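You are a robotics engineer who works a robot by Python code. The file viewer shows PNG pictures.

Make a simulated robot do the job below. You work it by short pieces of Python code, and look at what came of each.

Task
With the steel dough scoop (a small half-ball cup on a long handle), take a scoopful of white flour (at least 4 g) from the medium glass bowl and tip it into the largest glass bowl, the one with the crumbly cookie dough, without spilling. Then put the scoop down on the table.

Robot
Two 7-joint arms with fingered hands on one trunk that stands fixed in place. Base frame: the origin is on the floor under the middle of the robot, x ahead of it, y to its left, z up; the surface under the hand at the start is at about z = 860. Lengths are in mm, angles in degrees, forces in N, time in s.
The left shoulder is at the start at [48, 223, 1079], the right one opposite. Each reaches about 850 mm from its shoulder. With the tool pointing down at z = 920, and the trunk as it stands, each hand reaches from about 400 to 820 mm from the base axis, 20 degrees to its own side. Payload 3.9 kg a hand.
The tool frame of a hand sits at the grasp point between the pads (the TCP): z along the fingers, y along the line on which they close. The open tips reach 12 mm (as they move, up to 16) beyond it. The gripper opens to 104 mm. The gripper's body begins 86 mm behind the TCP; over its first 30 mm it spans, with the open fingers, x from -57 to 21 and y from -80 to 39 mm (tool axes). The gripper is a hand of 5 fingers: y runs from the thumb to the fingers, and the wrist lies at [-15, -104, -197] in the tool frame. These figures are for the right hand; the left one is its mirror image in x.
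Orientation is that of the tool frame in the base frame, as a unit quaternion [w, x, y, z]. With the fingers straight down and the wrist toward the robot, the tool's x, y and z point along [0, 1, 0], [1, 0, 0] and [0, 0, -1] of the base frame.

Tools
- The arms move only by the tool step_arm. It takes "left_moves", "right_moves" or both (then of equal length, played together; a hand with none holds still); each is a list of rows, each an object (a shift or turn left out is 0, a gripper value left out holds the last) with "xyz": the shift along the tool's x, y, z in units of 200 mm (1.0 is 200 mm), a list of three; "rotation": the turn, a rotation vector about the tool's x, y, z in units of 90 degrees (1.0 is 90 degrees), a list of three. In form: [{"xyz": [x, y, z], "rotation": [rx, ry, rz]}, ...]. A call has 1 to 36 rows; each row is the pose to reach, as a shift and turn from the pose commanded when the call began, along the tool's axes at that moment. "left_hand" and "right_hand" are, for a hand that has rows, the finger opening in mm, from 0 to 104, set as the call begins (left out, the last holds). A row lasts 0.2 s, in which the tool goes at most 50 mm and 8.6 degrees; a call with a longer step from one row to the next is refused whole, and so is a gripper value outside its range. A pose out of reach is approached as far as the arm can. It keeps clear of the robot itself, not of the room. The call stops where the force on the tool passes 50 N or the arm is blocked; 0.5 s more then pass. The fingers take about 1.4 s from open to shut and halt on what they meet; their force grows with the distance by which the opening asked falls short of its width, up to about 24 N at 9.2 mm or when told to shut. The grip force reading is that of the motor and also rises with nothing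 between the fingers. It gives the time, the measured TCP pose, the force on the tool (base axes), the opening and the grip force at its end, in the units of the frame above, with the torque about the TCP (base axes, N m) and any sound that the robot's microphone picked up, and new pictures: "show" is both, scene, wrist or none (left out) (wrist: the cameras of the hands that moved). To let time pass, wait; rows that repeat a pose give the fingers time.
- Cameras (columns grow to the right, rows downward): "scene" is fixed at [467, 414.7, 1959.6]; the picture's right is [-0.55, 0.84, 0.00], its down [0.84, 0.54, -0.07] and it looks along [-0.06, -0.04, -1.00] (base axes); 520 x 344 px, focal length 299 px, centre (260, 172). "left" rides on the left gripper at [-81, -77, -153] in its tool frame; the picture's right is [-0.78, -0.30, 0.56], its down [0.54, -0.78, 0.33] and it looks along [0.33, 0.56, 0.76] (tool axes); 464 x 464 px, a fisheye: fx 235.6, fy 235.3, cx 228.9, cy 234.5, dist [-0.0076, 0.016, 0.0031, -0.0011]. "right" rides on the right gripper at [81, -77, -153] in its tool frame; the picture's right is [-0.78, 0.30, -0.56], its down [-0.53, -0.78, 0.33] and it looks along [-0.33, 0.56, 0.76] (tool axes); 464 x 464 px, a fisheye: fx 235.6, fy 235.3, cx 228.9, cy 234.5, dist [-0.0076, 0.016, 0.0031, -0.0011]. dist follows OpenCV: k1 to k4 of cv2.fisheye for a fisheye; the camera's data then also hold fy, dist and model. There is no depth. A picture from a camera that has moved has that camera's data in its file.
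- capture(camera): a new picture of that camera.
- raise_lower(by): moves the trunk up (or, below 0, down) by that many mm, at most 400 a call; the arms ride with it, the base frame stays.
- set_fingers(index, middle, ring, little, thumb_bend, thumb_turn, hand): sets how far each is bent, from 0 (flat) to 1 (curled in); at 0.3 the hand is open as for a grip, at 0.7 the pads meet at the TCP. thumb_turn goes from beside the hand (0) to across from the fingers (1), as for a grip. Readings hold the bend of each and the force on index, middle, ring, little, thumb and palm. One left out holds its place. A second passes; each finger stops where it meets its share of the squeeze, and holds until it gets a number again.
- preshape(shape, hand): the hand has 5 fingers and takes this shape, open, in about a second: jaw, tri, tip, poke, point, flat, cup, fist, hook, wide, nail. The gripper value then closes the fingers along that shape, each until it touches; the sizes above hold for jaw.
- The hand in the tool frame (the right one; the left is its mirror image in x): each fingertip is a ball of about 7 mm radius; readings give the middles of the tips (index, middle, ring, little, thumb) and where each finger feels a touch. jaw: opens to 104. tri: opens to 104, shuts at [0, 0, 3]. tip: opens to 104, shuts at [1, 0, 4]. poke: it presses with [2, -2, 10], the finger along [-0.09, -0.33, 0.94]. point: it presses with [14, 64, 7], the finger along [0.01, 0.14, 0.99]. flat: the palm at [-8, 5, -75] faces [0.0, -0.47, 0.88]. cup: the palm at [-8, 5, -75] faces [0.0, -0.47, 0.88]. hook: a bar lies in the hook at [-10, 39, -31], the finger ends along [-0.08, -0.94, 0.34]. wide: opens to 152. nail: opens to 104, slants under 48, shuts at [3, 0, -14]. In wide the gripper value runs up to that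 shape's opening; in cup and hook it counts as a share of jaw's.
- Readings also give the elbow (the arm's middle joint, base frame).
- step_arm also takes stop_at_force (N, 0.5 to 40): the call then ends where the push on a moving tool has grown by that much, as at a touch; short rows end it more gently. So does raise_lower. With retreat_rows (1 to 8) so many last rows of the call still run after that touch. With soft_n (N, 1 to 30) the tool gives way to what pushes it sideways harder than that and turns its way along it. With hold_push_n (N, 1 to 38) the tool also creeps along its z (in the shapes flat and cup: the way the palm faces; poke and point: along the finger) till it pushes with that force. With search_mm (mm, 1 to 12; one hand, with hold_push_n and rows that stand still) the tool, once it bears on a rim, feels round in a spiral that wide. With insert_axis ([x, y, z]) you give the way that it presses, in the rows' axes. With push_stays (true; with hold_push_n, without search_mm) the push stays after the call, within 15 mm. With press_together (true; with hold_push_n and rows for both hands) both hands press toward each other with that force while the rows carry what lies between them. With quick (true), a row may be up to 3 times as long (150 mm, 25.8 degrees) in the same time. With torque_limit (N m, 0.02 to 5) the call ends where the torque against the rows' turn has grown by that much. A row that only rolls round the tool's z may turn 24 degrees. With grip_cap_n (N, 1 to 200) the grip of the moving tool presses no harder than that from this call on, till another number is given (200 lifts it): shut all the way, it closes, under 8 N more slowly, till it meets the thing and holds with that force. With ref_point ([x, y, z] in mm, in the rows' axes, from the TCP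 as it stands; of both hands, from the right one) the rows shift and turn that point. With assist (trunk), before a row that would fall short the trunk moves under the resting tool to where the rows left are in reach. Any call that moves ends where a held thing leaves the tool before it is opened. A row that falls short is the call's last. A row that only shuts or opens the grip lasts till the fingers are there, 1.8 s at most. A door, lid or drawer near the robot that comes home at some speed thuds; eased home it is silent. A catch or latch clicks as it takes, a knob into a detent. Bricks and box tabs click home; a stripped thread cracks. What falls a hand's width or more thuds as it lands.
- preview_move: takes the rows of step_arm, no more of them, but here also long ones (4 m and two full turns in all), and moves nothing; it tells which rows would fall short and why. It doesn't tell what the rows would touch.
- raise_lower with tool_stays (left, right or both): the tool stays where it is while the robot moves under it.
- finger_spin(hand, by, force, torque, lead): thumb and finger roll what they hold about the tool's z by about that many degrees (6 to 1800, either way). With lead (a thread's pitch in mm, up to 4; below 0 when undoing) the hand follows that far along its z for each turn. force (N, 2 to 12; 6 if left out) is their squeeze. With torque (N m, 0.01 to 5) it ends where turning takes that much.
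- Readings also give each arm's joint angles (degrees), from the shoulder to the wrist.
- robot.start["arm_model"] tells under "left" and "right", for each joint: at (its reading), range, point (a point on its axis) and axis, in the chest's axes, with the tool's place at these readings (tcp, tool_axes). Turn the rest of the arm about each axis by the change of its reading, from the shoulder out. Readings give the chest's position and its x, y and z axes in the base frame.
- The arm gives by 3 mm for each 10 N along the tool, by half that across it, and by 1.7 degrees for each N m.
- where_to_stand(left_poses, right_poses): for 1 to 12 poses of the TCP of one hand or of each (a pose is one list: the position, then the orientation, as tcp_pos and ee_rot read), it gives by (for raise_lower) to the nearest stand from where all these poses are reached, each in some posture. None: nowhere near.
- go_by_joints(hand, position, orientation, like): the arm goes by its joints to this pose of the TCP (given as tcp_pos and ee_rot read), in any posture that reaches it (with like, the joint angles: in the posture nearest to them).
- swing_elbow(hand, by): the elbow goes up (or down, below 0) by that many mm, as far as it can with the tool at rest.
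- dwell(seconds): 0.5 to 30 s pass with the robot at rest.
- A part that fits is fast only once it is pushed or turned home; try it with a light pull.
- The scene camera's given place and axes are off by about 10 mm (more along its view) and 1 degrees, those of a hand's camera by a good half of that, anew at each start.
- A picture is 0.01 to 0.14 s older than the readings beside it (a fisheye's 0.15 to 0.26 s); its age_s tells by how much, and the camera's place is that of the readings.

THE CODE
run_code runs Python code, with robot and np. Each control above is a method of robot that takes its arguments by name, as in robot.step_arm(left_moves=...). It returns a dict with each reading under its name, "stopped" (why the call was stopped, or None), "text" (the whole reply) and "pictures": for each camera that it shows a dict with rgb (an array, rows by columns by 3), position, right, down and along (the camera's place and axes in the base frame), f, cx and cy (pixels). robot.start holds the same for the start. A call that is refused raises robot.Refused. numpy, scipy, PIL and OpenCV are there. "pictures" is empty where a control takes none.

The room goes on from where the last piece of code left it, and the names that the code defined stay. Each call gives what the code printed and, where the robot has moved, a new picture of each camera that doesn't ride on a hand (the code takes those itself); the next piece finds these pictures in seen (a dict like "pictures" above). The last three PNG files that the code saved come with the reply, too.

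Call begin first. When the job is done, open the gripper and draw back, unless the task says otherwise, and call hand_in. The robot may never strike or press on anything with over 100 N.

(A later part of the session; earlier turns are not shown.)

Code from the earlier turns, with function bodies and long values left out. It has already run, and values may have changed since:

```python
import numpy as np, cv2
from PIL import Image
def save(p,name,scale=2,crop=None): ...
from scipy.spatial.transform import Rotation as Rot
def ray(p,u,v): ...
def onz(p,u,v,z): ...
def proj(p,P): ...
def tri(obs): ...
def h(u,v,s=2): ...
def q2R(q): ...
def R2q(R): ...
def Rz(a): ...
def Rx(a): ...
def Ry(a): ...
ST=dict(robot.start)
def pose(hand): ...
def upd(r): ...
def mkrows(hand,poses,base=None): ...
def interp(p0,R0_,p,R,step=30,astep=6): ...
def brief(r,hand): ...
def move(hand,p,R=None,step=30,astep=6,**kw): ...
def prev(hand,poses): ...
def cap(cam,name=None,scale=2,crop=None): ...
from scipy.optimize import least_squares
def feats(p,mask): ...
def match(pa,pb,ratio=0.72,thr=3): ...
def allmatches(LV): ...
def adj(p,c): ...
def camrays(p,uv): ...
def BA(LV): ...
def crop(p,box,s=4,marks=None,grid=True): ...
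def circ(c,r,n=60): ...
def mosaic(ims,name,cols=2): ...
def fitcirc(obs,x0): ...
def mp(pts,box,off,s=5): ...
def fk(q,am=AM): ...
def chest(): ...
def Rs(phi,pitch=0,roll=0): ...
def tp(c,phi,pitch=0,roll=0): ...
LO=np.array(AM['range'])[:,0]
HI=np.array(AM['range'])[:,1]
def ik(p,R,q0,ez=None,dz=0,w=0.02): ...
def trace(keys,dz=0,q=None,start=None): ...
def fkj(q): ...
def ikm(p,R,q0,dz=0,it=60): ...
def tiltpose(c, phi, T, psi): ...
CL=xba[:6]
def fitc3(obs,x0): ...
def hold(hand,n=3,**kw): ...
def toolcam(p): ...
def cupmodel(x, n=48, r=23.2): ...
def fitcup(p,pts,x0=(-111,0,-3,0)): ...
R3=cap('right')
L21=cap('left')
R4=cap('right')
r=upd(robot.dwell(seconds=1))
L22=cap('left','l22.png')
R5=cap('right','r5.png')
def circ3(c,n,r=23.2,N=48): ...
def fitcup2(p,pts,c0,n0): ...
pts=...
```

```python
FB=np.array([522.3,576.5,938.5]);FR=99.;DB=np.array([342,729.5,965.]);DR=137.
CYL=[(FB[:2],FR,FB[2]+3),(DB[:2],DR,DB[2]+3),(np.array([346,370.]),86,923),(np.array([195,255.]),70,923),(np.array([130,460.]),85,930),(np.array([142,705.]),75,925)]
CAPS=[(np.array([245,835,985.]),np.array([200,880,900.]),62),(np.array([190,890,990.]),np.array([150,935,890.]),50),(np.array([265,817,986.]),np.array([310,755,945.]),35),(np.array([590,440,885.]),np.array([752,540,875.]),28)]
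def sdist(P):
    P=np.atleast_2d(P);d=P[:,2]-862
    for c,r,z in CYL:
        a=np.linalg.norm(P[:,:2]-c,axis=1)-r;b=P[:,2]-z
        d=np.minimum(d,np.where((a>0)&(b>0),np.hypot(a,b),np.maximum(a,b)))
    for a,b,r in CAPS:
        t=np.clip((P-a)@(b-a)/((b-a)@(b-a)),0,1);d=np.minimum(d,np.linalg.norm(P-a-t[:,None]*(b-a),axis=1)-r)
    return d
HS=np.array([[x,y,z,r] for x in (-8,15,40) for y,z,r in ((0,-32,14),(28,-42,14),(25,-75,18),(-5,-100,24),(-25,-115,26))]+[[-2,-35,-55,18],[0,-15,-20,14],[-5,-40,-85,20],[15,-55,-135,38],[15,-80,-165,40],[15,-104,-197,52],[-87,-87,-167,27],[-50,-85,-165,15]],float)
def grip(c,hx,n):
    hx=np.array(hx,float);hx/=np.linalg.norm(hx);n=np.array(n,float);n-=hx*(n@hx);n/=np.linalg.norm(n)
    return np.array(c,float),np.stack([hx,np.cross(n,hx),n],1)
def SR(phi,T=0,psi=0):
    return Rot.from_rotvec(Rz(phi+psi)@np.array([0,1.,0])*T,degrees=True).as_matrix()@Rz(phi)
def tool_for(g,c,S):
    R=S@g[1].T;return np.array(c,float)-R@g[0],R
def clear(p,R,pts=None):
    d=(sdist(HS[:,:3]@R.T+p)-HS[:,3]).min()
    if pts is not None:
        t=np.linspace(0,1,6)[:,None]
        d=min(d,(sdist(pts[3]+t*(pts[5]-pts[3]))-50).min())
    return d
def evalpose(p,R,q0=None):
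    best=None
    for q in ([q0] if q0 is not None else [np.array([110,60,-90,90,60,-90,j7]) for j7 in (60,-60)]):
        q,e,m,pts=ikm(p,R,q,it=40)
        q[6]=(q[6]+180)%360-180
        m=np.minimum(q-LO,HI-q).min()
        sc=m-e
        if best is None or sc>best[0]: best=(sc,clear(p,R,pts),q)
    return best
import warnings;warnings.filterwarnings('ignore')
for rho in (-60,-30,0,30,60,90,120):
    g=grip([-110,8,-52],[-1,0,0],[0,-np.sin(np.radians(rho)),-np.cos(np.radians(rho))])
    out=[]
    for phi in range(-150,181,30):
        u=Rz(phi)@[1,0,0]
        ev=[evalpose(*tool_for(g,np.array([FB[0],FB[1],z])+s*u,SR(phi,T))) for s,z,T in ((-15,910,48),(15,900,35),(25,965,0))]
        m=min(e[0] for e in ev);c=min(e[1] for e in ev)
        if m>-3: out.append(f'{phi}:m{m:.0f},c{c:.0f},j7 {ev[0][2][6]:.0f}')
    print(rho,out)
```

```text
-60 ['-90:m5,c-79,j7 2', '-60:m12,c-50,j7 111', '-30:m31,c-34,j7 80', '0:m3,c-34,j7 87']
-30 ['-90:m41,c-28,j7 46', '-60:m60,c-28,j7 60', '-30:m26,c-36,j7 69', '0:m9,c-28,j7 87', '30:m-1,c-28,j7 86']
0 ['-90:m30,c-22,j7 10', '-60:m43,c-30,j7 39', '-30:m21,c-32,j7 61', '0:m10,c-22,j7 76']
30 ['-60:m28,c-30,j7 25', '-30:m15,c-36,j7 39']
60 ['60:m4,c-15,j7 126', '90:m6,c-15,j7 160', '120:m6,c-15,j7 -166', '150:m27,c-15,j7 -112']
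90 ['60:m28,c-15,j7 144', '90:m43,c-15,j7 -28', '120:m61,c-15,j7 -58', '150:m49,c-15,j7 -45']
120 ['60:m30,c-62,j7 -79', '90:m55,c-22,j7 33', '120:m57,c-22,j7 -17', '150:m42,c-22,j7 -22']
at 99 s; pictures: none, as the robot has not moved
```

```python
def segd(P2,a,b):
    t=np.clip((P2-a)@(b-a)/((b-a)@(b-a)),0,1);return np.linalg.norm(P2-a-t[:,None]*(b-a),axis=1)
def sdist(P):
    P=np.atleast_2d(P);d=P[:,2]-862
    for n,(c,r,z) in enumerate(CYL):
        rr=np.linalg.norm(P[:,:2]-c,axis=1)
        if n<2:
            P2=np.stack([rr,P[:,2]],1)
            d=np.minimum(d,segd(P2,np.array([r-5,z-4]),np.array([r-25,z-45]))-5)
            zt=(917+0.22*(P[:,0]-522)+0.08*(P[:,1]-576)) if n==0 else 922
            a=rr-(r-18);b=P[:,2]-zt
        else: a=rr-r;b=P[:,2]-z
        d=np.minimum(d,np.where((a>0)&(b>0),np.hypot(a,b),np.maximum(a,b)))
    for a,b,r in CAPS: d=np.minimum(d,segd(P,a,b)-r)
    return d
for rho in (-30,0,30,60,90,120):
    g=grip([-110,8,-52],[-1,0,0],[0,-np.sin(np.radians(rho)),-np.cos(np.radians(rho))])
    out=[]
    for phi in range(-90,181,30):
        u=Rz(phi)@[1,0,0]
        ev=[evalpose(*tool_for(g,np.array([FB[0],FB[1],z])+s*u,SR(phi,T))) for s,z,T in ((0,910,52),(25,903,42),(30,985,0))]
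        m=min(e[0] for e in ev);c=min(e[1] for e in ev)
        if m>-3: out.append(f'{phi}:m{m:.0f},c{[round(e[1]) for e in ev]}')
    print(rho,out)
    out=[]
    for phi in range(-150,181,30):
        for psi in range(-120,121,30):
            p,R=tool_for(g,[390,680,1000],SR(phi,115,psi))
            if clear(p,R)<5: continue
            e=evalpose(p,R)
            if e[0]>10 and e[1]>5: out.append(f'({phi},{psi}):m{e[0]:.0f},c{e[1]:.0f}')
    print('   pour',' '.join(out))
```

```text
-30 ['-90:m46,c[10, -4, -3]', '-60:m58,c[-3, -4, -19]', '-30:m25,c[-6, -4, -8]', '0:m9,c[16, -4, -3]']
   pour (-150,30):m44,c65 (-150,60):m54,c51 (-120,0):m44,c12 (-120,30):m44,c65 (-120,60):m41,c46 (-90,30):m44,c74 (-60,0):m41,c23 (-60,30):m27,c80 (-30,0):m16,c45 (90,60):m10,c45 (120,60):m24,c45 (120,90):m46,c20 (150,90):m50,c21 (180,30):m46,c39 (180,60):m49,c54 (180,90):m37,c9
0 ['-90:m36,c[20, 1, 0]', '-60:m38,c[-3, 1, -12]', '-30:m20,c[7, 1, -11]', '0:m8,c[21, 1, -1]']
   pour (-150,30):m39,c20 (-150,60):m35,c46 (-120,30):m37,c39 (-120,60):m21,c40 (-90,0):m32,c7 (-90,30):m19,c54 (120,60):m43,c38 (120,90):m43,c14 (150,60):m39,c40 (150,90):m43,c18 (180,30):m42,c19 (180,60):m45,c49 (180,90):m36,c10
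30 ['-60:m26,c[9, 10, -13]']
   pour (-150,30):m26,c11 (-150,60):m18,c5 (180,60):m27,c18
60 ['90:m4,c[19, 14, 6]', '120:m4,c[18, 14, 6]', '150:m32,c[22, 14, 6]']
   pour (-90,-30):m13,c32 (-60,-60):m31,c27 (180,30):m13,c9
90 ['60:m27,c[-6, -5, 8]', '90:m38,c[-3, 5, 8]', '120:m60,c[9, 2, 8]', '150:m47,c[22, 12, 8]', '180:m-2,c[22, 10, 8]']
   pour (-150,-30):m42,c38 (-120,-60):m48,c27 (-120,-30):m36,c53 (-90,-60):m42,c10 (-60,-60):m32,c40 (0,-90):m29,c5 (180,-30):m48,c35 (180,0):m38,c11
120 ['60:m28,c[-6, -12, -9]', '90:m54,c[-6, -19, -2]', '120:m57,c[15, 1, -2]', '150:m40,c[15, 1, -2]']
   pour (-150,-60):m38,c55 (-150,-30):m49,c61 (-120,-60):m54,c28 (-120,-30):m17,c78 (-90,-60):m50,c20 (-60,-60):m22,c44 (90,0):m47,c24 (120,0):m13,c14 (150,-30):m16,c83 (150,0):m41,c28 (180,-30):m47,c76 (180,0):m17,c48
at 99 s; pictures: none, as the robot has not moved
```

```python
Rp=Rs(225,37);cT=np.array([-97.5,-4,-84])
Ppd=np.array([590,180,900.])
prev('left',[([580,170,1020],Rs(225,15)),(Ppd,Rp),(Ppd-[0,0,25],Rp),(Ppd-[0,0,25],Rs(225,-4))])
move('left',[580,170,1010],Rs(225,15),step=15,astep=4)
move('left',Ppd,Rp,step=12,astep=3)
L23=cap('left','l23.png');R6=cap('right','r6.png')
print(ST['left_touch'],ST['left_finger forces'],ST['left_fingertips'])
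```

```text
every row is in reach
left fingertips at the last pose, as now bent (base frame): [[589.0, 170.0, 872.0], [594.0, 187.0, 875.0], [607.0, 203.0, 940.0], [615.0, 212.0, 944.0], [589.0, 178.0, 877.0]]
t 101.1 stopped None pos [581.8, 168.3, 1009.2] F [-1.3, 0.3, -1.8] w 0.0 J [75.0, 41.4, -70.9, 92.4, 62.4, -62.2, 1.1] elb [262.7, 422.0, 1163.0]
 err [ 1.8 -1.7 -0.8] 0.3
t 103.6 stopped None pos [587.2, 179.2, 900.2] F [0.8, 0.6, -1.3] w 0.0 J [62.8, 39.2, -79.5, 95.2, 23.7, -55.4, 13.7] elb [250.5, 416.3, 1105.9]
 err [-2.8 -0.8  0.2] 0.3
[[-5.6, 15.8, -24.5], None, None, None, [-1.2, -4.9, -23.6]] [8.2, 0.1, 0.0, 0.1, 8.0, 0.1] [[-6.6, 7.3, 4.4], [8.2, -2.1, 0.4], [25.0, -4.1, -65.8], [36.9, -5.7, -71.2], [-3.1, 0.4, -1.0]]
at 104 s; pictures: scene, l23.png, r6.png
```

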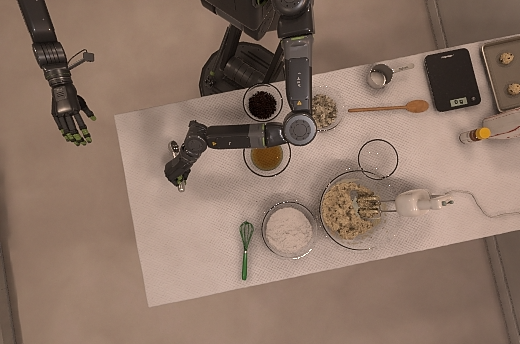

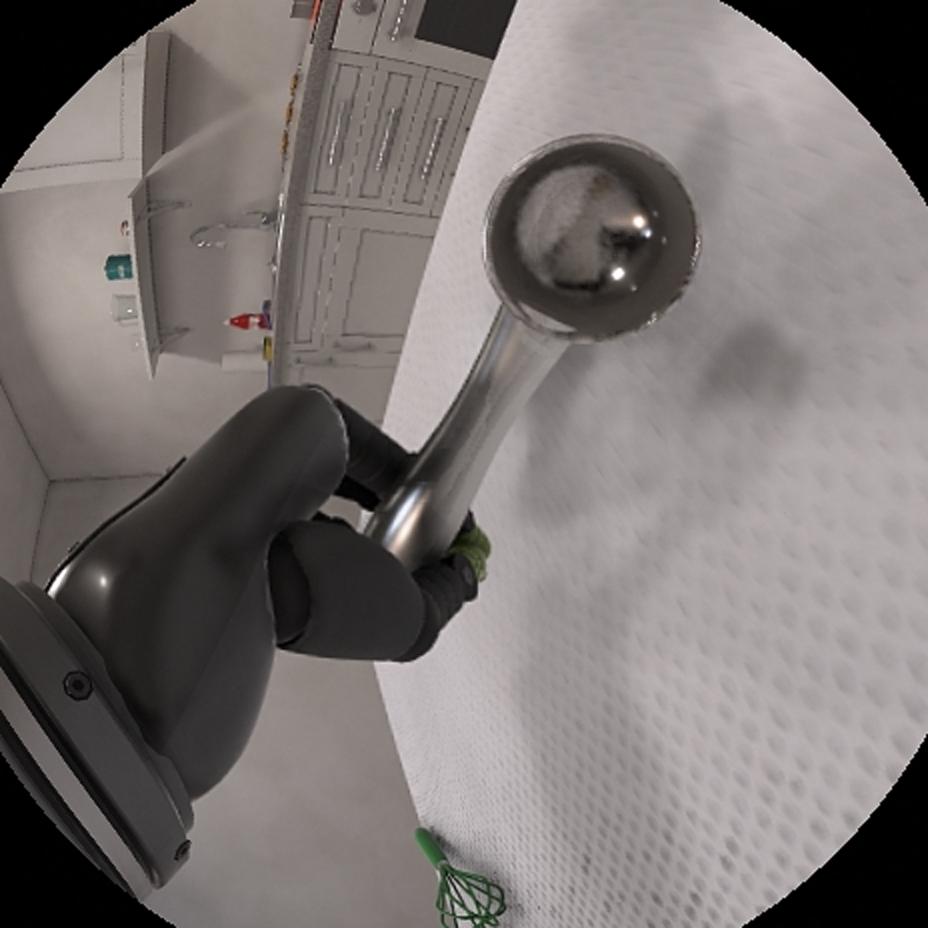

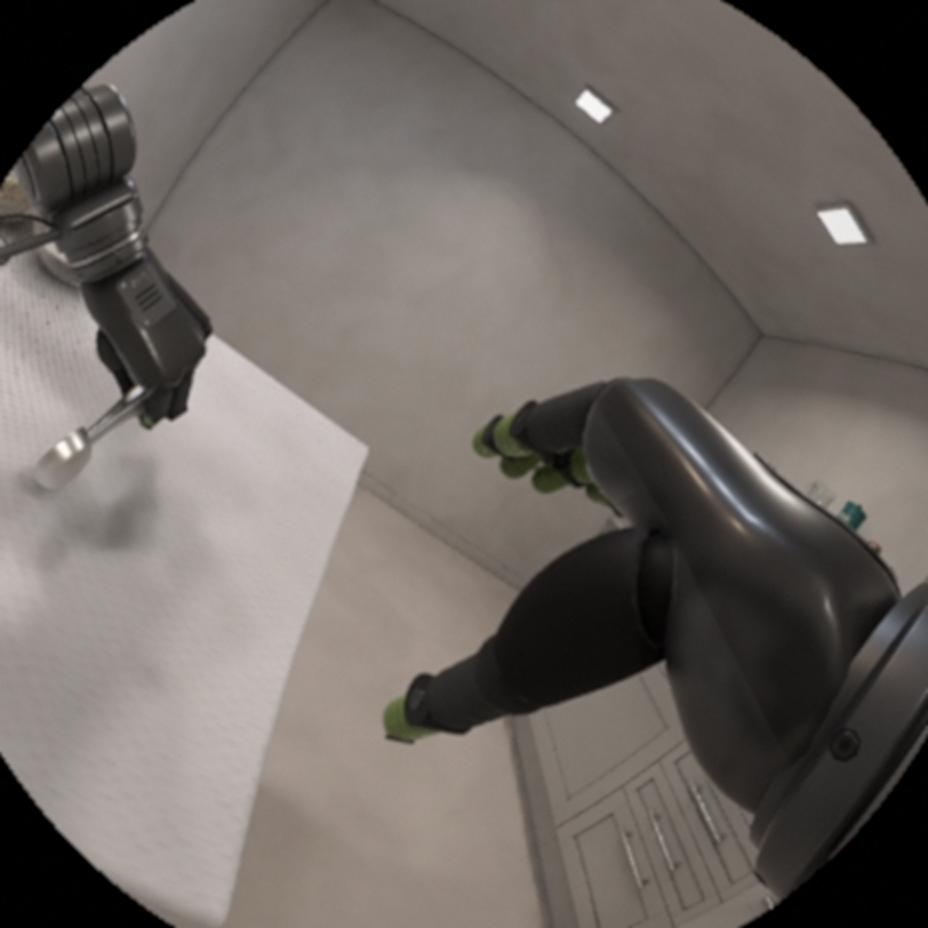

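```python
r=move('left',Ppd-[3,0,28],Rp,step=2,stop_at_force=2)
print(ST['left_touch'],ST['left_finger forces'])
L24=cap('left','l24.png');R7=cap('right')
Image.fromarray(crop(R7,(0,150,140,290),6)).save('r7.png')
```

```text
t 107.1 stopped stopped in row 15 (left hand): the force on the tool changed by as much as was asked; the commanded pose now lies on the row's line, as far along as the tool got pos [586.0, 181.9, 877.9] F [1.2, -0.6, 0.1] w 0.0 J [60.3, 38.8, -79.7, 93.5, 21.1, -53.2, 14.6] elb [245.5, 412.9, 1094.1]
 err [-1.   1.9  5.9] 0.5
[[-9.6, 16.2, -35.0], [9.6, 11.1, -14.5], [26.0, 7.1, -36.0], None, [-1.0, -6.1, -23.6]] [9.0, 2.7, 6.2, 0.0, 14.5, 0.1]
at 107 s; pictures: scene, l24.png, r7.png
```

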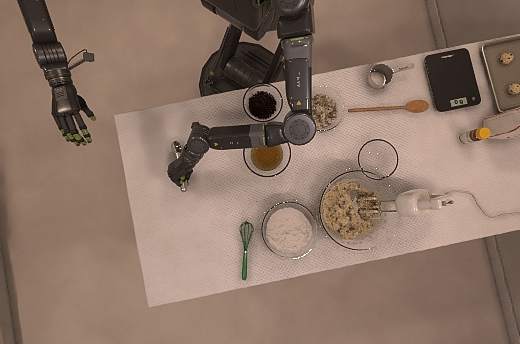

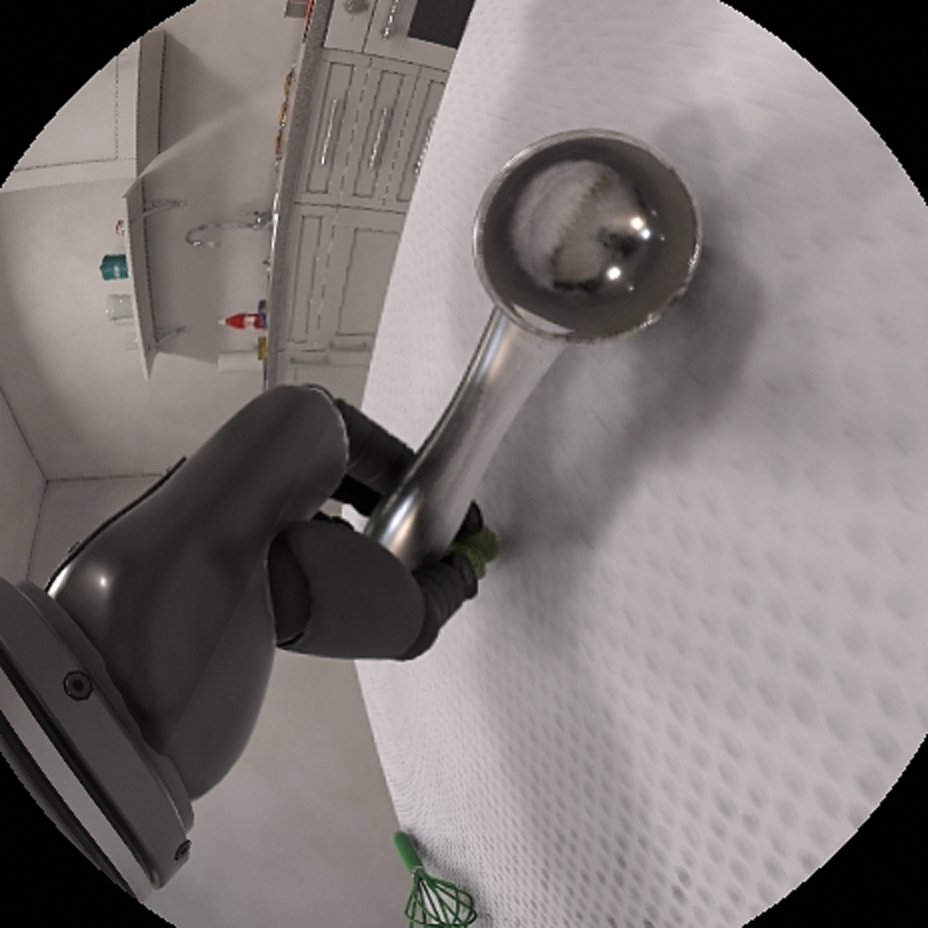

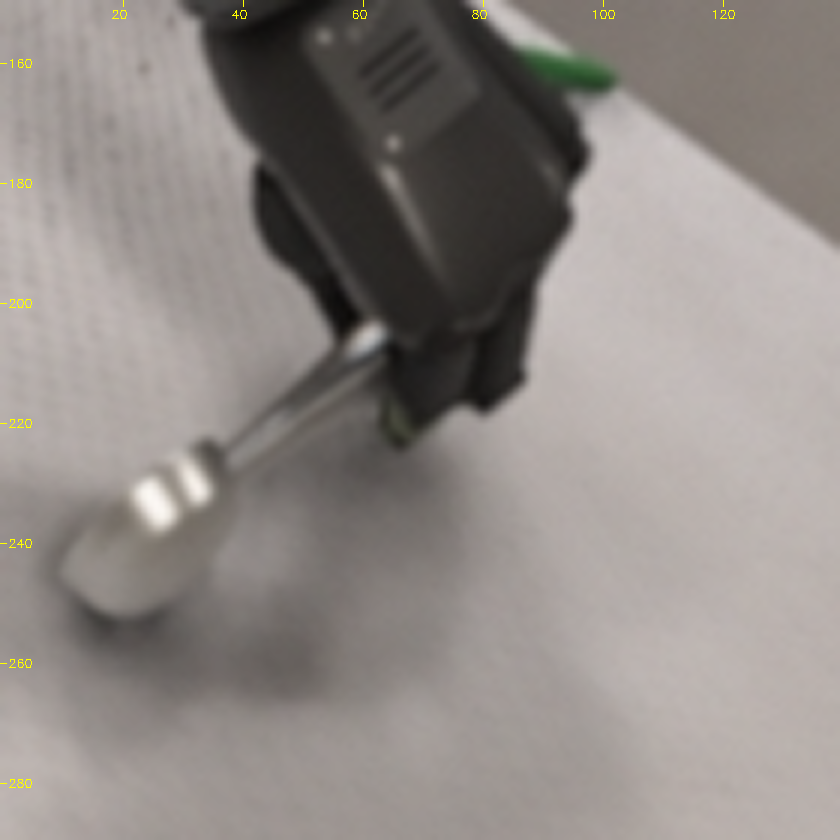

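```python
ims=[]
for w in (4,8,12,16,20,24,30,40):
    r=hold('left',2,left_hand=w);print(w,r['left_gripper_width'],r['left_finger forces'],r['left_mean force'],[ (k,r[k]) for k in r if 'sound' in k])
    ims.append(crop(cap('left'),(130,40,430,340),1.5,grid=False))
upd(robot.dwell(seconds=3))
ims.append(crop(cap('left'),(130,40,430,340),1.5,grid=False))
mosaic(ims,'m6.png',3)
```

```text
4 5.3 [0.1, 0.4, 0.0, 0.0, 0.3, 0.1] [-0.04, 0.6, 0.9] []
8 7.1 [0.7, 0.0, 0.0, 0.0, 0.1, 0.0] [-0.33, 0.19, 0.3] []
12 14.2 [0.0, 0.6, 0.1, 0.1, 0.4, 0.1] [-0.16, -0.1, -0.29] []
16 16.6 [0.0, 0.5, 0.0, 0.0, 0.3, 0.1] [-0.02, 0.32, -0.27] []
20 20.4 [0.0, 0.4, 0.0, 0.0, 0.5, 0.1] [-0.08, -0.18, -0.95] []
24 23.9 [0.1, 0.0, 0.1, 0.1, 0.1, 0.0] [0.16, 0.15, -0.24] []
30 28.6 [0.0, 0.1, 0.0, 0.0, 0.0, 0.0] [0.32, -0.35, -0.09] []
40 37.6 [0.1, 0.0, 0.0, 0.1, 0.0, 0.0] [0.1, 0.1, -0.01] []
at 118 s; pictures: scene, m6.png
```

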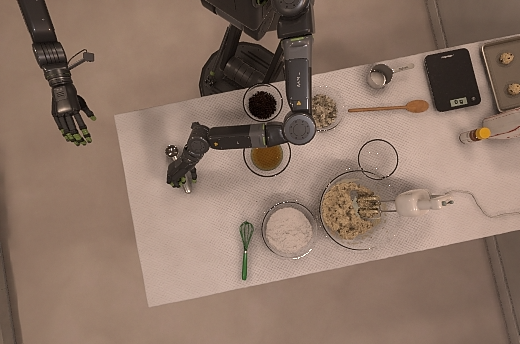

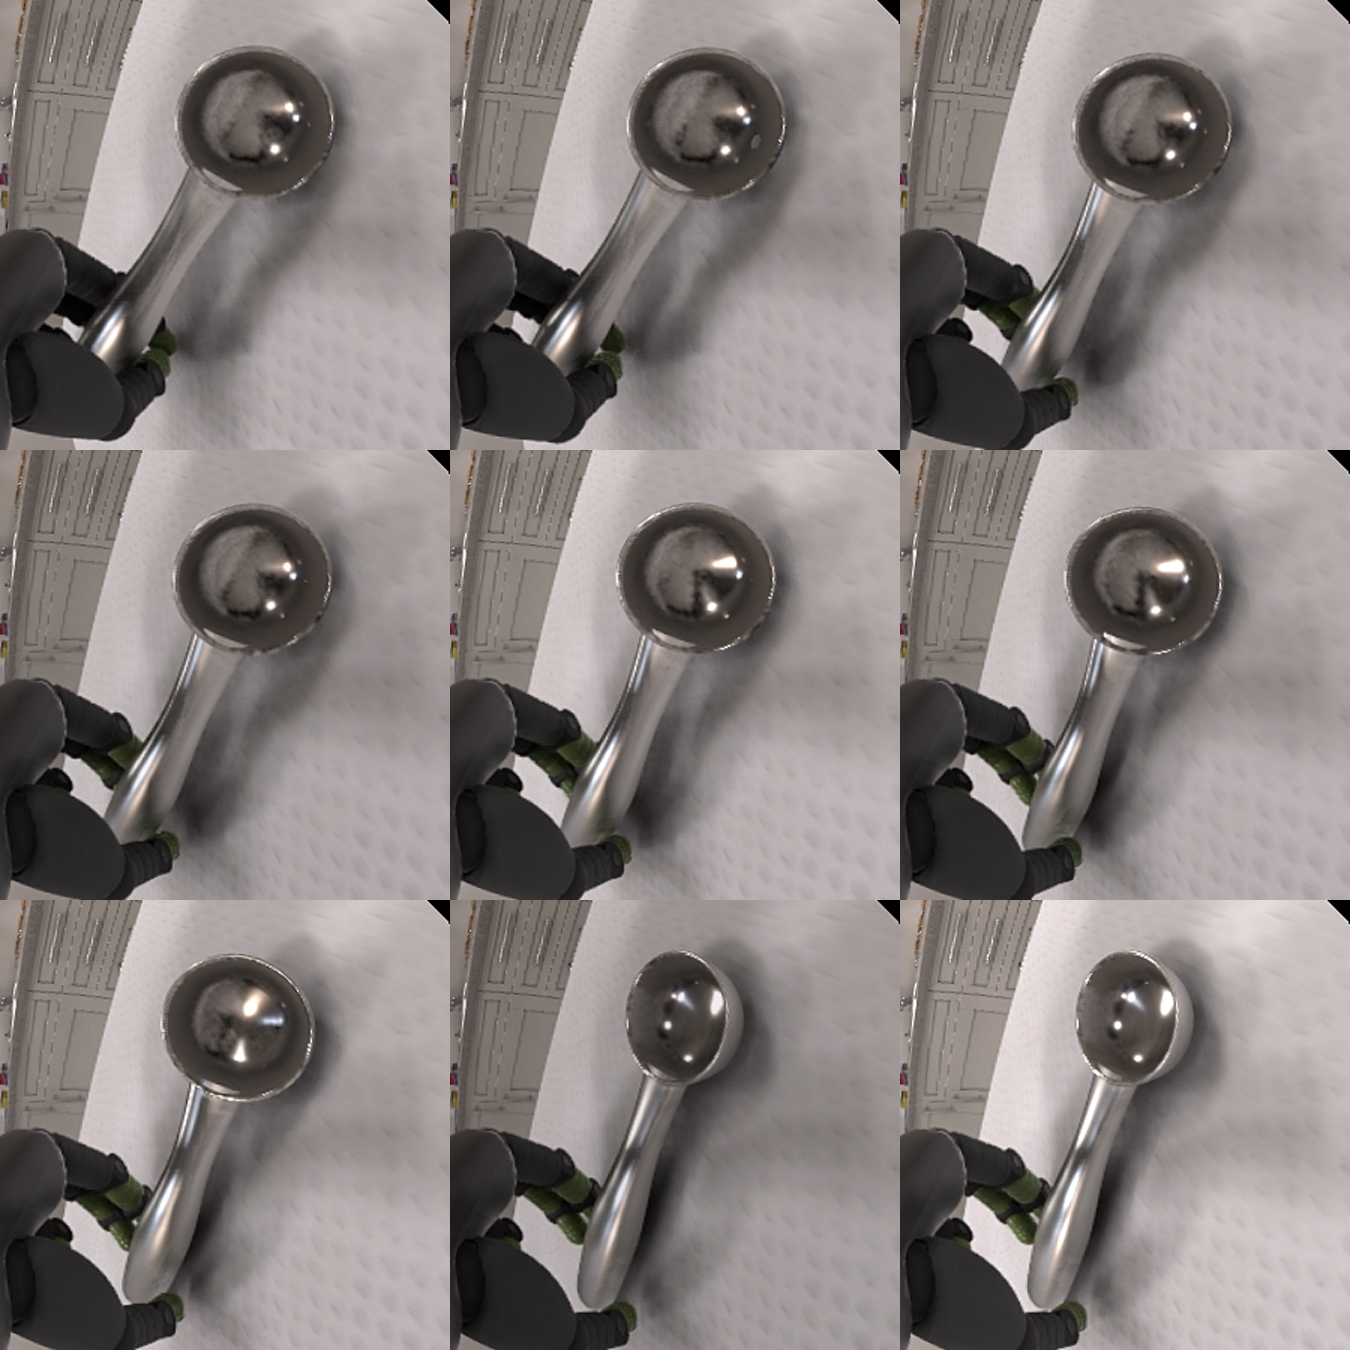

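```python
for w in (46,52,60,70): r=hold('left',3,left_hand=w)
upd(robot.dwell(seconds=3))
L25=cap('left')
p,R=pose('left')
move('left',p+[0,0,45],R,step=10)
move('left',p+[0,0,70],Rs(228,-4))
upd(robot.dwell(seconds=3))
L26=cap('left')
mosaic([crop(L25,(130,40,430,340),3),crop(L26,(160,130,460,430),3)],'m7.png')
```

```text
t 126.3 stopped None pos [587.3, 181.7, 924.1] F [-0.5, 0.3, -0.1] w 69.6 J [63.9, 40.2, -77.7, 97.5, 25.6, -57.6, 12.4] elb [250.8, 419.8, 1112.8]
 err [ 0.8 -0.6  1.8] 0.0
t 128.2 stopped None pos [586.4, 182.6, 948.3] F [-0.6, 0.4, -0.2] w 69.6 J [69.0, 40.1, -68.4, 76.1, 82.8, -57.0, -11.3] elb [262.4, 419.5, 1136.0]
 err [-0.1  0.3  1. ] 0.3
at 131 s; pictures: scene, m7.png
```

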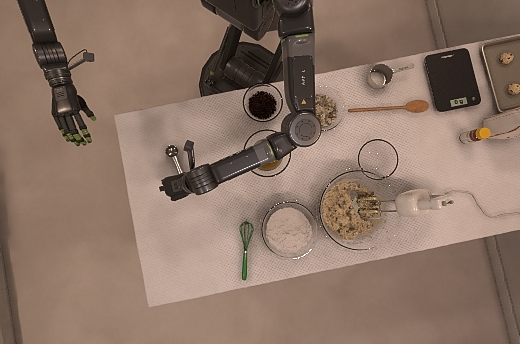

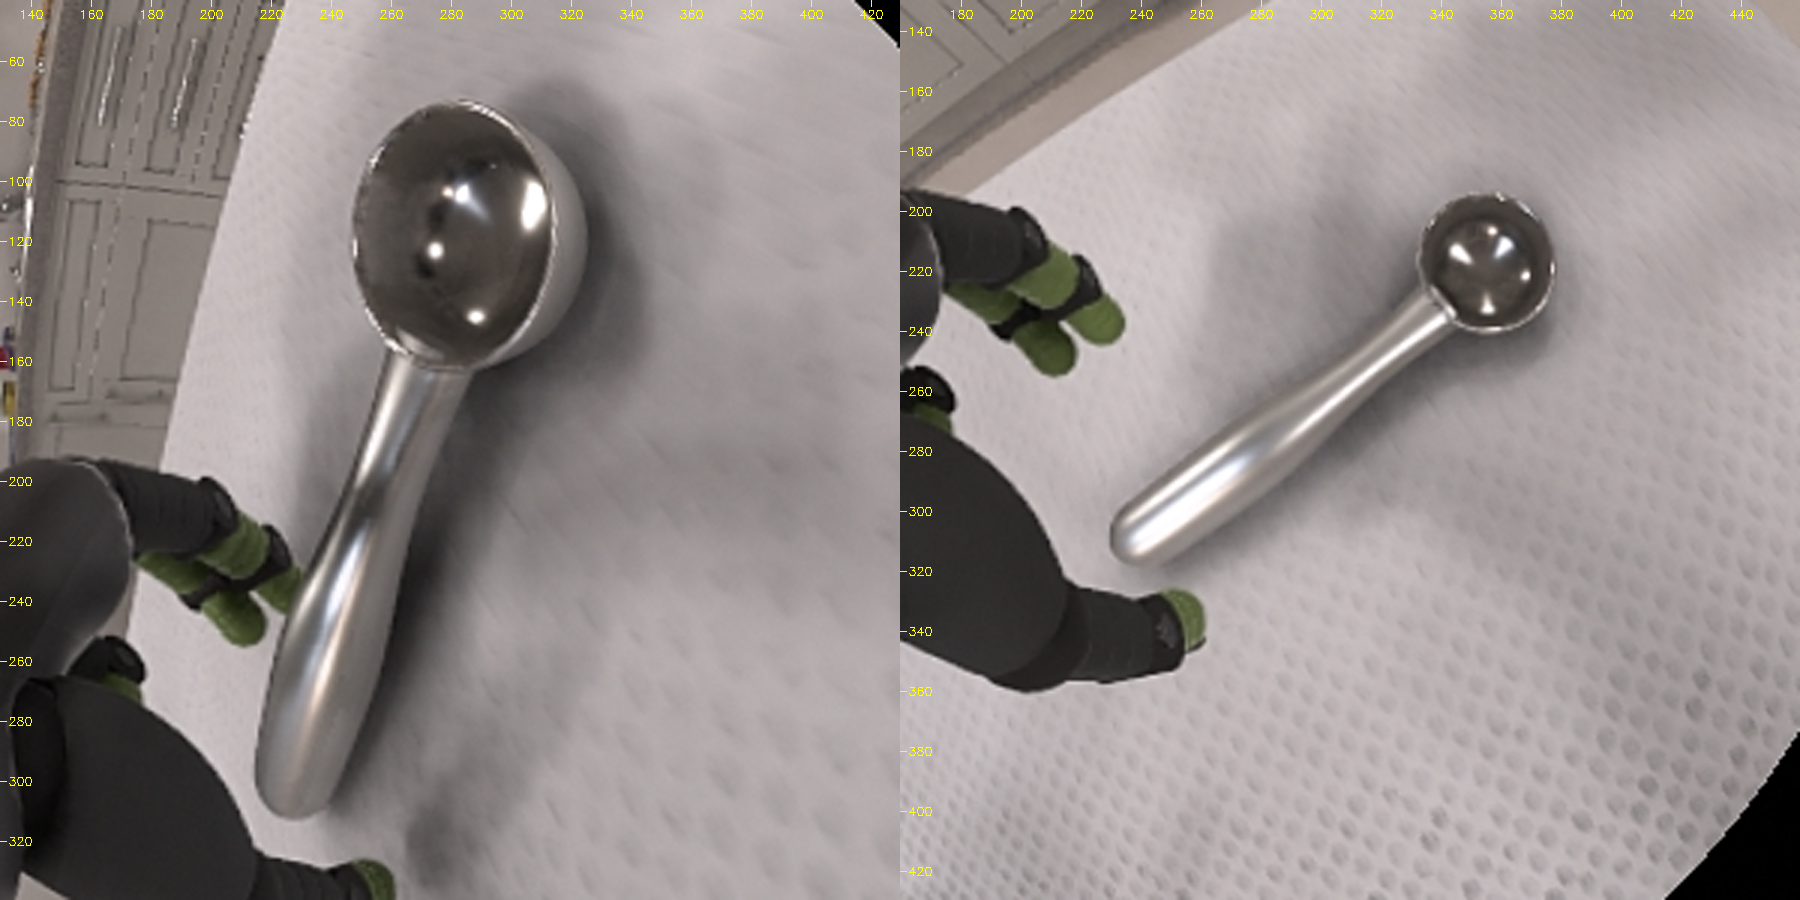

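```python
move('left',[560,90,1080],Rs(200)@Rx(-25))
p,R=pose('left');camL=p+R@[-81,-77,-153];print(camL)
pr,Rr=pose('right');v=camL-(pr+Rr@[0,0,-50]);print(Rr.T@v)
ims=[]
for b,tb,tt in ((0.62,0.62,1),(0.7,0.7,1),(0.78,0.5,1),(0.85,0.4,1),(0.92,0.4,1),(1,0.3,1)):
    upd(robot.set_fingers(thumb_bend=tb,thumb_turn=tt,hand='right'))
    r=upd(robot.set_fingers(index=b,middle=b,ring=b,little=b,hand='right'))
    print(b,tb,r['right_bend'],r['right_fingertips'],r['right_finger forces'])
    c=cap('left');u,v=proj(adj(c,CL),pr+Rr@[0,0,-50])[0].astype(int)
    ims.append(crop(c,(u-70,max(0,v-70),u+70,v+70),4,grid=False))
mosaic(ims,'m8.png',3)
```

```text
t 133.0 stopped None pos [559.7, 89.5, 1078.0] F [0.7, -0.2, 0.3] w 69.7 J [67.4, 38.4, -54.0, 82.5, 106.0, -56.6, -41.4] elb [263.2, 414.1, 1130.1]
 err [-0.3 -0.5 -2. ] 0.4
[ 437.401  188.463 1183.586]
[320.587 193.645  29.647]
0.62 0.62 [0.55, 0.61, 0.62, 0.55, 0.62, 1.0] [[5.9, 24.2, 6.5], [-10.7, 18.2, 4.4], [-27.0, 18.1, 0.5], [-45.0, 26.7, -10.1], [0.0, -18.6, 2.7]] [0.1, 0.0, 0.1, 0.1, 0.1, 0.1]
0.7 0.7 [0.7, 0.69, 0.7, 0.7, 0.7, 1.0] [[6.3, 6.8, 3.7], [-11.0, 8.4, 4.1], [-27.1, 8.3, -0.2], [-43.3, 9.1, -12.5], [-0.1, -7.8, 3.4]] [0.1, 0.1, 0.1, 0.0, 0.0, 0.1]
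0.78 0.5 [0.76, 0.78, 0.78, 0.78, 0.55, 1.0] [[4.9, -6.9, -6.5], [-10.5, -7.9, -10.6], [-25.0, -8.3, -14.8], [-37.0, -4.8, -23.0], [0.0, -34.1, 3.1]] [0.0, 0.0, 0.0, 0.1, 0.1, 0.0]
0.85 0.4 [0.84, 0.85, 0.85, 0.85, 0.34, 1.0] [[4.0, -15.1, -25.1], [-9.0, -14.2, -27.9], [-23.9, -16.0, -31.2], [-33.7, -13.4, -37.7], [-0.5, -47.1, 3.3]] [0.1, 0.0, 0.0, 0.0, 0.0, 0.1]
0.92 0.4 [0.91, 0.92, 0.92, 0.92, 0.34, 1.0] [[4.2, -14.6, -41.7], [-9.0, -13.0, -42.7], [-23.8, -15.1, -48.0], [-34.1, -14.7, -52.8], [-0.5, -47.1, 3.3]] [0.0, 0.1, 0.0, 0.1, 0.1, 0.0]
1 0.3 [0.99, 1.0, 1.0, 1.0, 0.34, 1.0] [[6.2, -7.8, -56.5], [-8.7, -6.7, -57.0], [-24.0, -9.5, -61.6], [-36.1, -10.3, -67.0], [0.0, -59.3, 0.9]] [0.1, 0.0, 0.1, 0.1, 0.1, 0.0]
at 147 s; pictures: scene, m8.png
```

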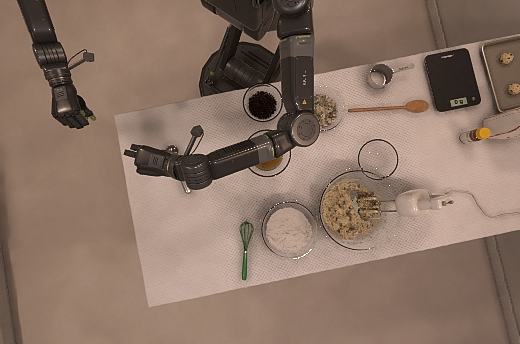

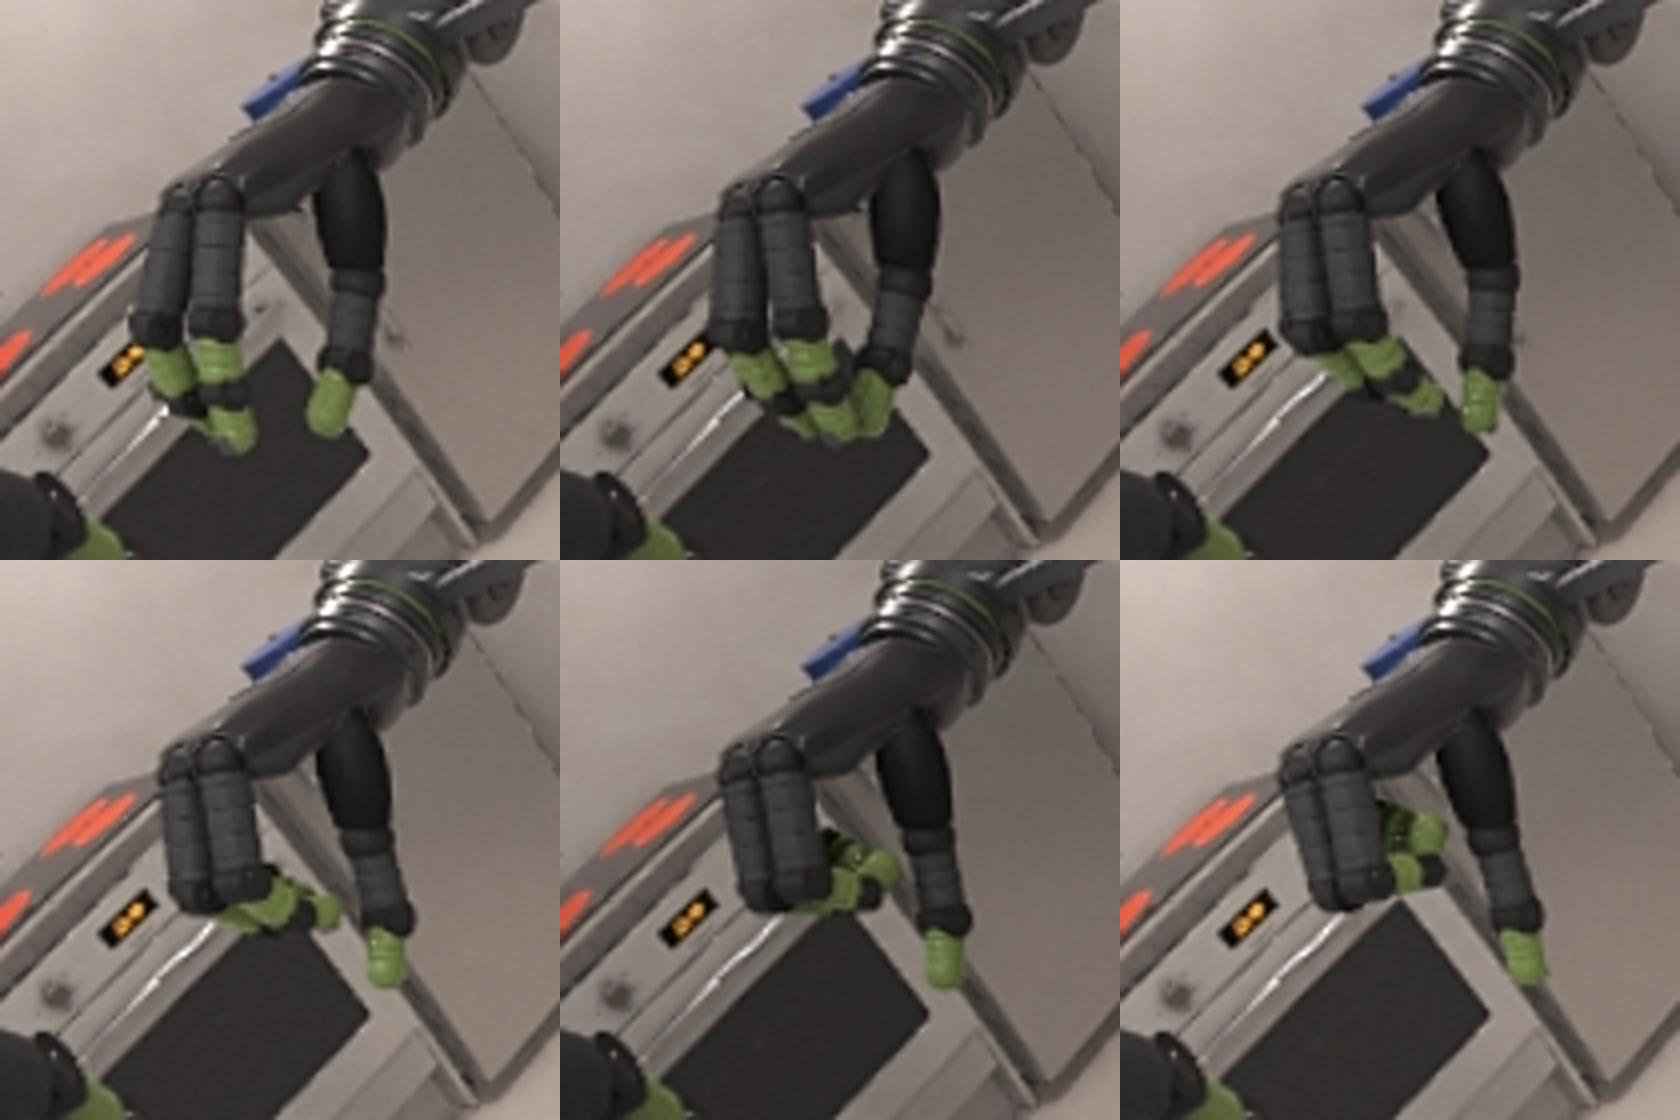

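```python
upd(robot.preshape(shape='jaw',hand='right'))
a26=adj(L26,CL);bx=(160,130)
o=[(a26,mp([(1485,193),(1535,213),(1555,265),(1535,313),(1487,333),(1440,313),(1417,262),(1438,212)],bx,(900,0),3)),
   (adj(L25,CL),mp([(460,101),(520,130),(554,215),(535,310),(480,365),(440,371),(380,335),(353,240),(385,145)],(130,40),(0,0),3))]
x=fitc3(o,[500,90,884,23,0,0]);print(x);C=x[0][:3]
E,e=tri([(a26,*mp([(1137,538)],bx,(900,0),3)[0]),(adj(L25,CL),*mp([(296,778)],(130,40),(0,0),3)[0])]);print(E,e)
E=onz(a26,*mp([(1137,538)],bx,(900,0),3)[0],871);print(E)
d=(C-E)[:2];PH=np.degrees(np.arctan2(d[1],d[0]));print(PH,np.linalg.norm(d));d/=np.linalg.norm(d)
G=np.array([*(E[:2]+47*d),874]);RG=Rs(PH,-6);print(G)
upd(robot.preshape(shape='jaw',hand='left'))
move('left',G+[0,0,70],RG,left_hand=52)
move('left',G+[0,0,25],RG,step=15)
L27=cap('left');a27=adj(L27,CL)
ax=E+np.linspace(0,1,14)[:,None]*(np.array([C[0],C[1],881])-E)
p,R=pose('left');tips=np.array(ST['left_fingertips'])@R.T+p;print(tips)
Image.fromarray(crop(a27,(160,150,420,360),4,[(ax,(255,0,0)),(circ(C,23),(0,255,0)),(tips,(255,0,255))])).save('m9.png')
```

```text
(array([523.395,  77.618, 879.865,  24.051,  -0.145,   0.135]), array([ 0.8,  1.2,  0.1, -0.5, -0.6, -0.8, -0.3,  0.1, -0.7, -0.6, -0. ,
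        0.6,  0.7,  0.4,  0.4,  0.1, -0.8]), array([0.34 , 0.297, 0.39 , 0.202, 0.018, 0.023]))
[612.638 207.002 867.126] [array([0. , 0.6]), array([-0.2, -0.7])]
[610.932 205.945 871.   ]
-124.29935542488633 155.34075058317538
[584.447 167.119 874.   ]
t 151.3 stopped None pos [584.9, 166.9, 942.9] F [0.3, -0.4, -0.6] w 53.0 J [68.6, 39.7, -69.9, 79.2, 76.6, -55.1, 2.9] elb [260.3, 417.5, 1131.9]
 err [ 0.5 -0.2 -1.1] 0.4
t 153.2 stopped None pos [583.0, 167.2, 900.9] F [0.6, 0.0, -0.8] w 53.0 J [64.4, 38.6, -70.1, 76.6, 75.7, -50.7, 0.0] elb [252.8, 410.7, 1115.4]
 err [-1.4  0.1  1.9] 0.4
[[606.206 143.379 897.733]
 [617.353 157.288 895.636]
 [626.062 170.159 897.996]
 [637.203 182.403 908.422]
 [554.607 185.892 898.189]]
at 154 s; pictures: scene, m9.png
```

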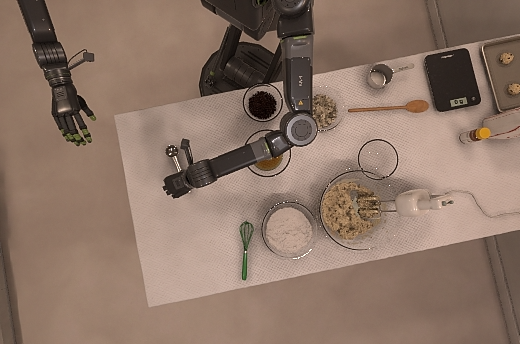

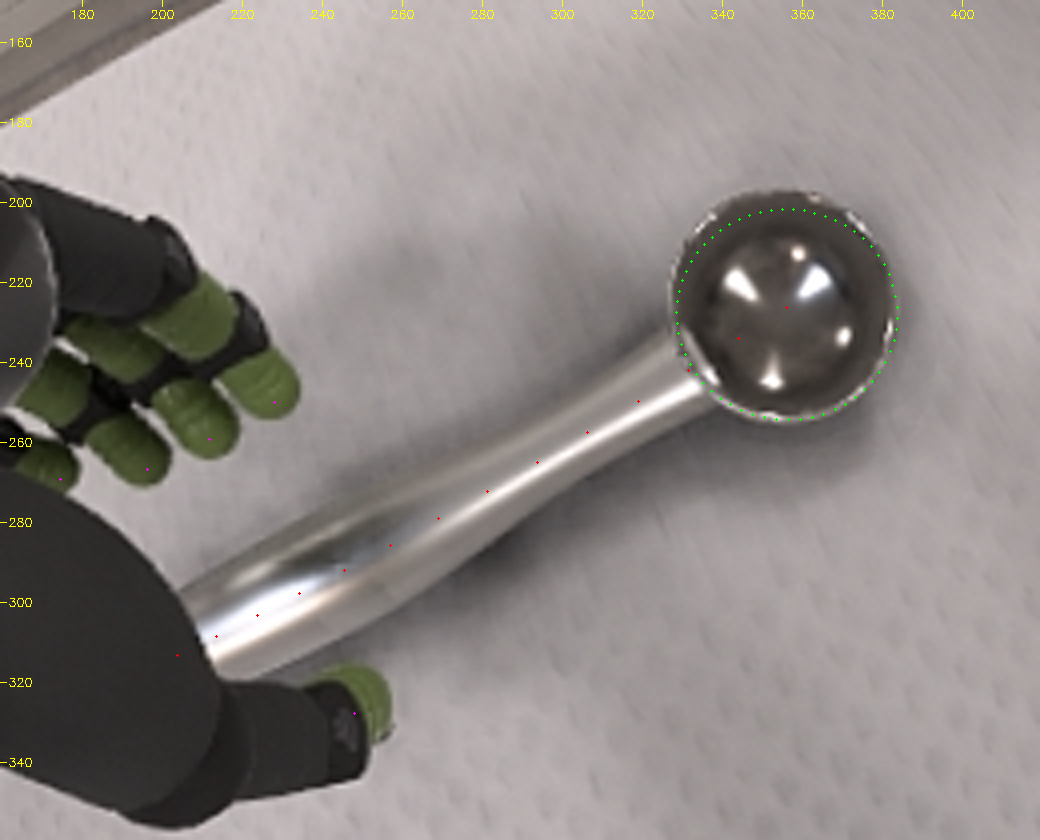

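```python
def fs(r=None):
    print('  w',ST['left_gripper_width'],'bend',ST['left_bend'],'ff',ST['left_finger forces'],'F',ST['left_wrist_force']);print('  tips',ST['left_fingertips']);print('  touch',(r or {}).get('left_touch'))
r=move('left',G+[0.8,-0.5,-6],RG,step=2,stop_at_force=2);fs(r)
p,R=pose('left');r=move('left',p+[0,0,0.7],R)
r=hold('left',4,left_hand=32);fs(r)
ims=[crop(cap('left'),(150,110,430,350),2,grid=False)]
r=upd(robot.set_fingers(index=0.7,middle=0.7,ring=0.7,little=0.5,thumb_bend=0.7,hand='left'));fs(r)
ims.append(crop(cap('left'),(150,110,430,350),2,grid=False))
for i in range(4):
    r=upd(robot.dwell(seconds=3));fs(r);ims.append(crop(cap('left'),(150,110,430,350),2,grid=False))
mosaic(ims,'m10.png',3)
```

```text
t 159.9 stopped stopped in row 17 (left hand): the force on the tool changed by as much as was asked; the commanded pose now lies on the row's line, as far along as the tool got pos [584.3, 167.5, 873.0] F [-0.2, 0.7, 1.9] w 52.8 J [61.9, 37.2, -70.2, 73.8, 75.0, -47.9, -1.8] elb [253.3, 407.6, 1104.0]
 err [-0.9  0.9  5. ] 0.3
  w 52.8 bend [0.5, 0.51, 0.5, 0.5, 0.49, 1.0] ff [0.1, 1.8, 0.0, 0.0, 0.1, 0.1] F [-0.2, 0.7, 1.9]
  tips [[-6.1, 32.6, 4.0], [11.1, 32.4, 3.8], [27.0, 33.8, 0.2], [42.2, 36.1, -11.9], [-0.4, -34.0, 2.6]]
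  touch [None, [15.6, 31.2, 12.3], None, None, None]
t 160.7 stopped None pos [584.3, 167.2, 873.1] F [-0.2, 1.0, 0.2] w 53.0 J [61.9, 37.2, -70.2, 73.8, 74.9, -47.9, -1.7] elb [253.3, 407.6, 1104.0]
 err [ 0.  -0.3 -0.6] 0.1
  w 31.8 bend [0.57, 0.58, 0.57, 0.58, 0.58, 1.0] ff [0.0, 0.0, 0.1, 0.0, 0.0, 0.0] F [-0.3, -1.0, -0.1]
  tips [[-6.7, 23.1, 4.1], [10.8, 22.6, 4.0], [27.6, 24.1, -0.5], [43.1, 26.0, -11.5], [0.2, -23.5, 3.1]]
  touch None
  w 21.6 bend [0.54, 0.59, 0.62, 0.5, 0.72, 1.0] ff [5.4, 12.2, 4.4, 0.0, 16.1, 0.0] F [-1.1, -1.8, 6.3]
  tips [[-7.5, 23.4, 7.1], [13.0, 17.5, 7.9], [29.0, 14.8, 2.7], [43.3, 36.7, -12.9], [-1.7, -13.1, 5.5]]
  touch [[-8.1, 19.6, 2.5], [13.9, 14.1, 11.4], [27.1, 10.4, 1.0], None, [-1.1, -9.1, 1.5]]
  w 21.7 bend [0.55, 0.6, 0.62, 0.5, 0.71, 1.0] ff [5.2, 12.2, 4.4, 0.0, 15.9, 0.0] F [0.0, -2.5, 5.8]
  tips [[-7.5, 23.4, 7.1], [13.0, 17.5, 7.9], [29.0, 14.8, 2.7], [43.3, 36.7, -12.9], [-1.7, -13.1, 5.5]]
  touch [[-8.5, 19.1, 0.3], [13.9, 14.7, 10.6], [27.6, 10.8, 0.4], None, [-1.0, -9.4, 1.0]]
  w 21.7 bend [0.55, 0.6, 0.62, 0.5, 0.71, 1.0] ff [5.2, 12.2, 4.6, 0.0, 15.9, 0.0] F [-0.5, -2.3, 5.8]
  tips [[-7.5, 23.4, 7.1], [13.0, 17.5, 7.9], [29.0, 14.8, 2.7], [43.3, 36.7, -12.9], [-1.7, -13.1, 5.5]]
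  touch [[-8.2, 20.4, 0.3], [13.6, 14.2, 11.5], [28.2, 10.5, 1.0], None, [-1.2, -8.9, 1.8]]
  w 21.7 bend [0.55, 0.6, 0.62, 0.5, 0.71, 1.0] ff [5.2, 12.2, 4.5, 0.1, 15.9, 0.1] F [-1.0, -2.0, 5.2]
  tips [[-7.5, 23.4, 7.1], [13.0, 17.5, 7.9], [29.0, 14.8, 2.7], [43.3, 36.7, -12.9], [-1.7, -13.1, 5.5]]
  touch [[-7.1, 20.1, 0.4], [14.1, 14.1, 11.2], [27.2, 10.7, 1.5], None, [-1.1, -9.1, 2.2]]
  w 21.7 bend [0.55, 0.6, 0.62, 0.5, 0.71, 1.0] ff [5.2, 12.2, 4.5, 0.0, 15.9, 0.1] F [-0.1, -1.1, 5.8]
  tips [[-7.5, 23.4, 7.1], [13.0, 17.5, 7.9], [29.0, 14.8, 2.7], [43.3, 36.7, -12.9], [-1.7, -13.1, 5.5]]
  touch [[-7.9, 19.6, 1.4], [14.2, 13.9, 10.9], [28.7, 11.1, 0.7], None, [-0.5, -8.7, 2.1]]
at 181 s; pictures: scene, m10.png
```

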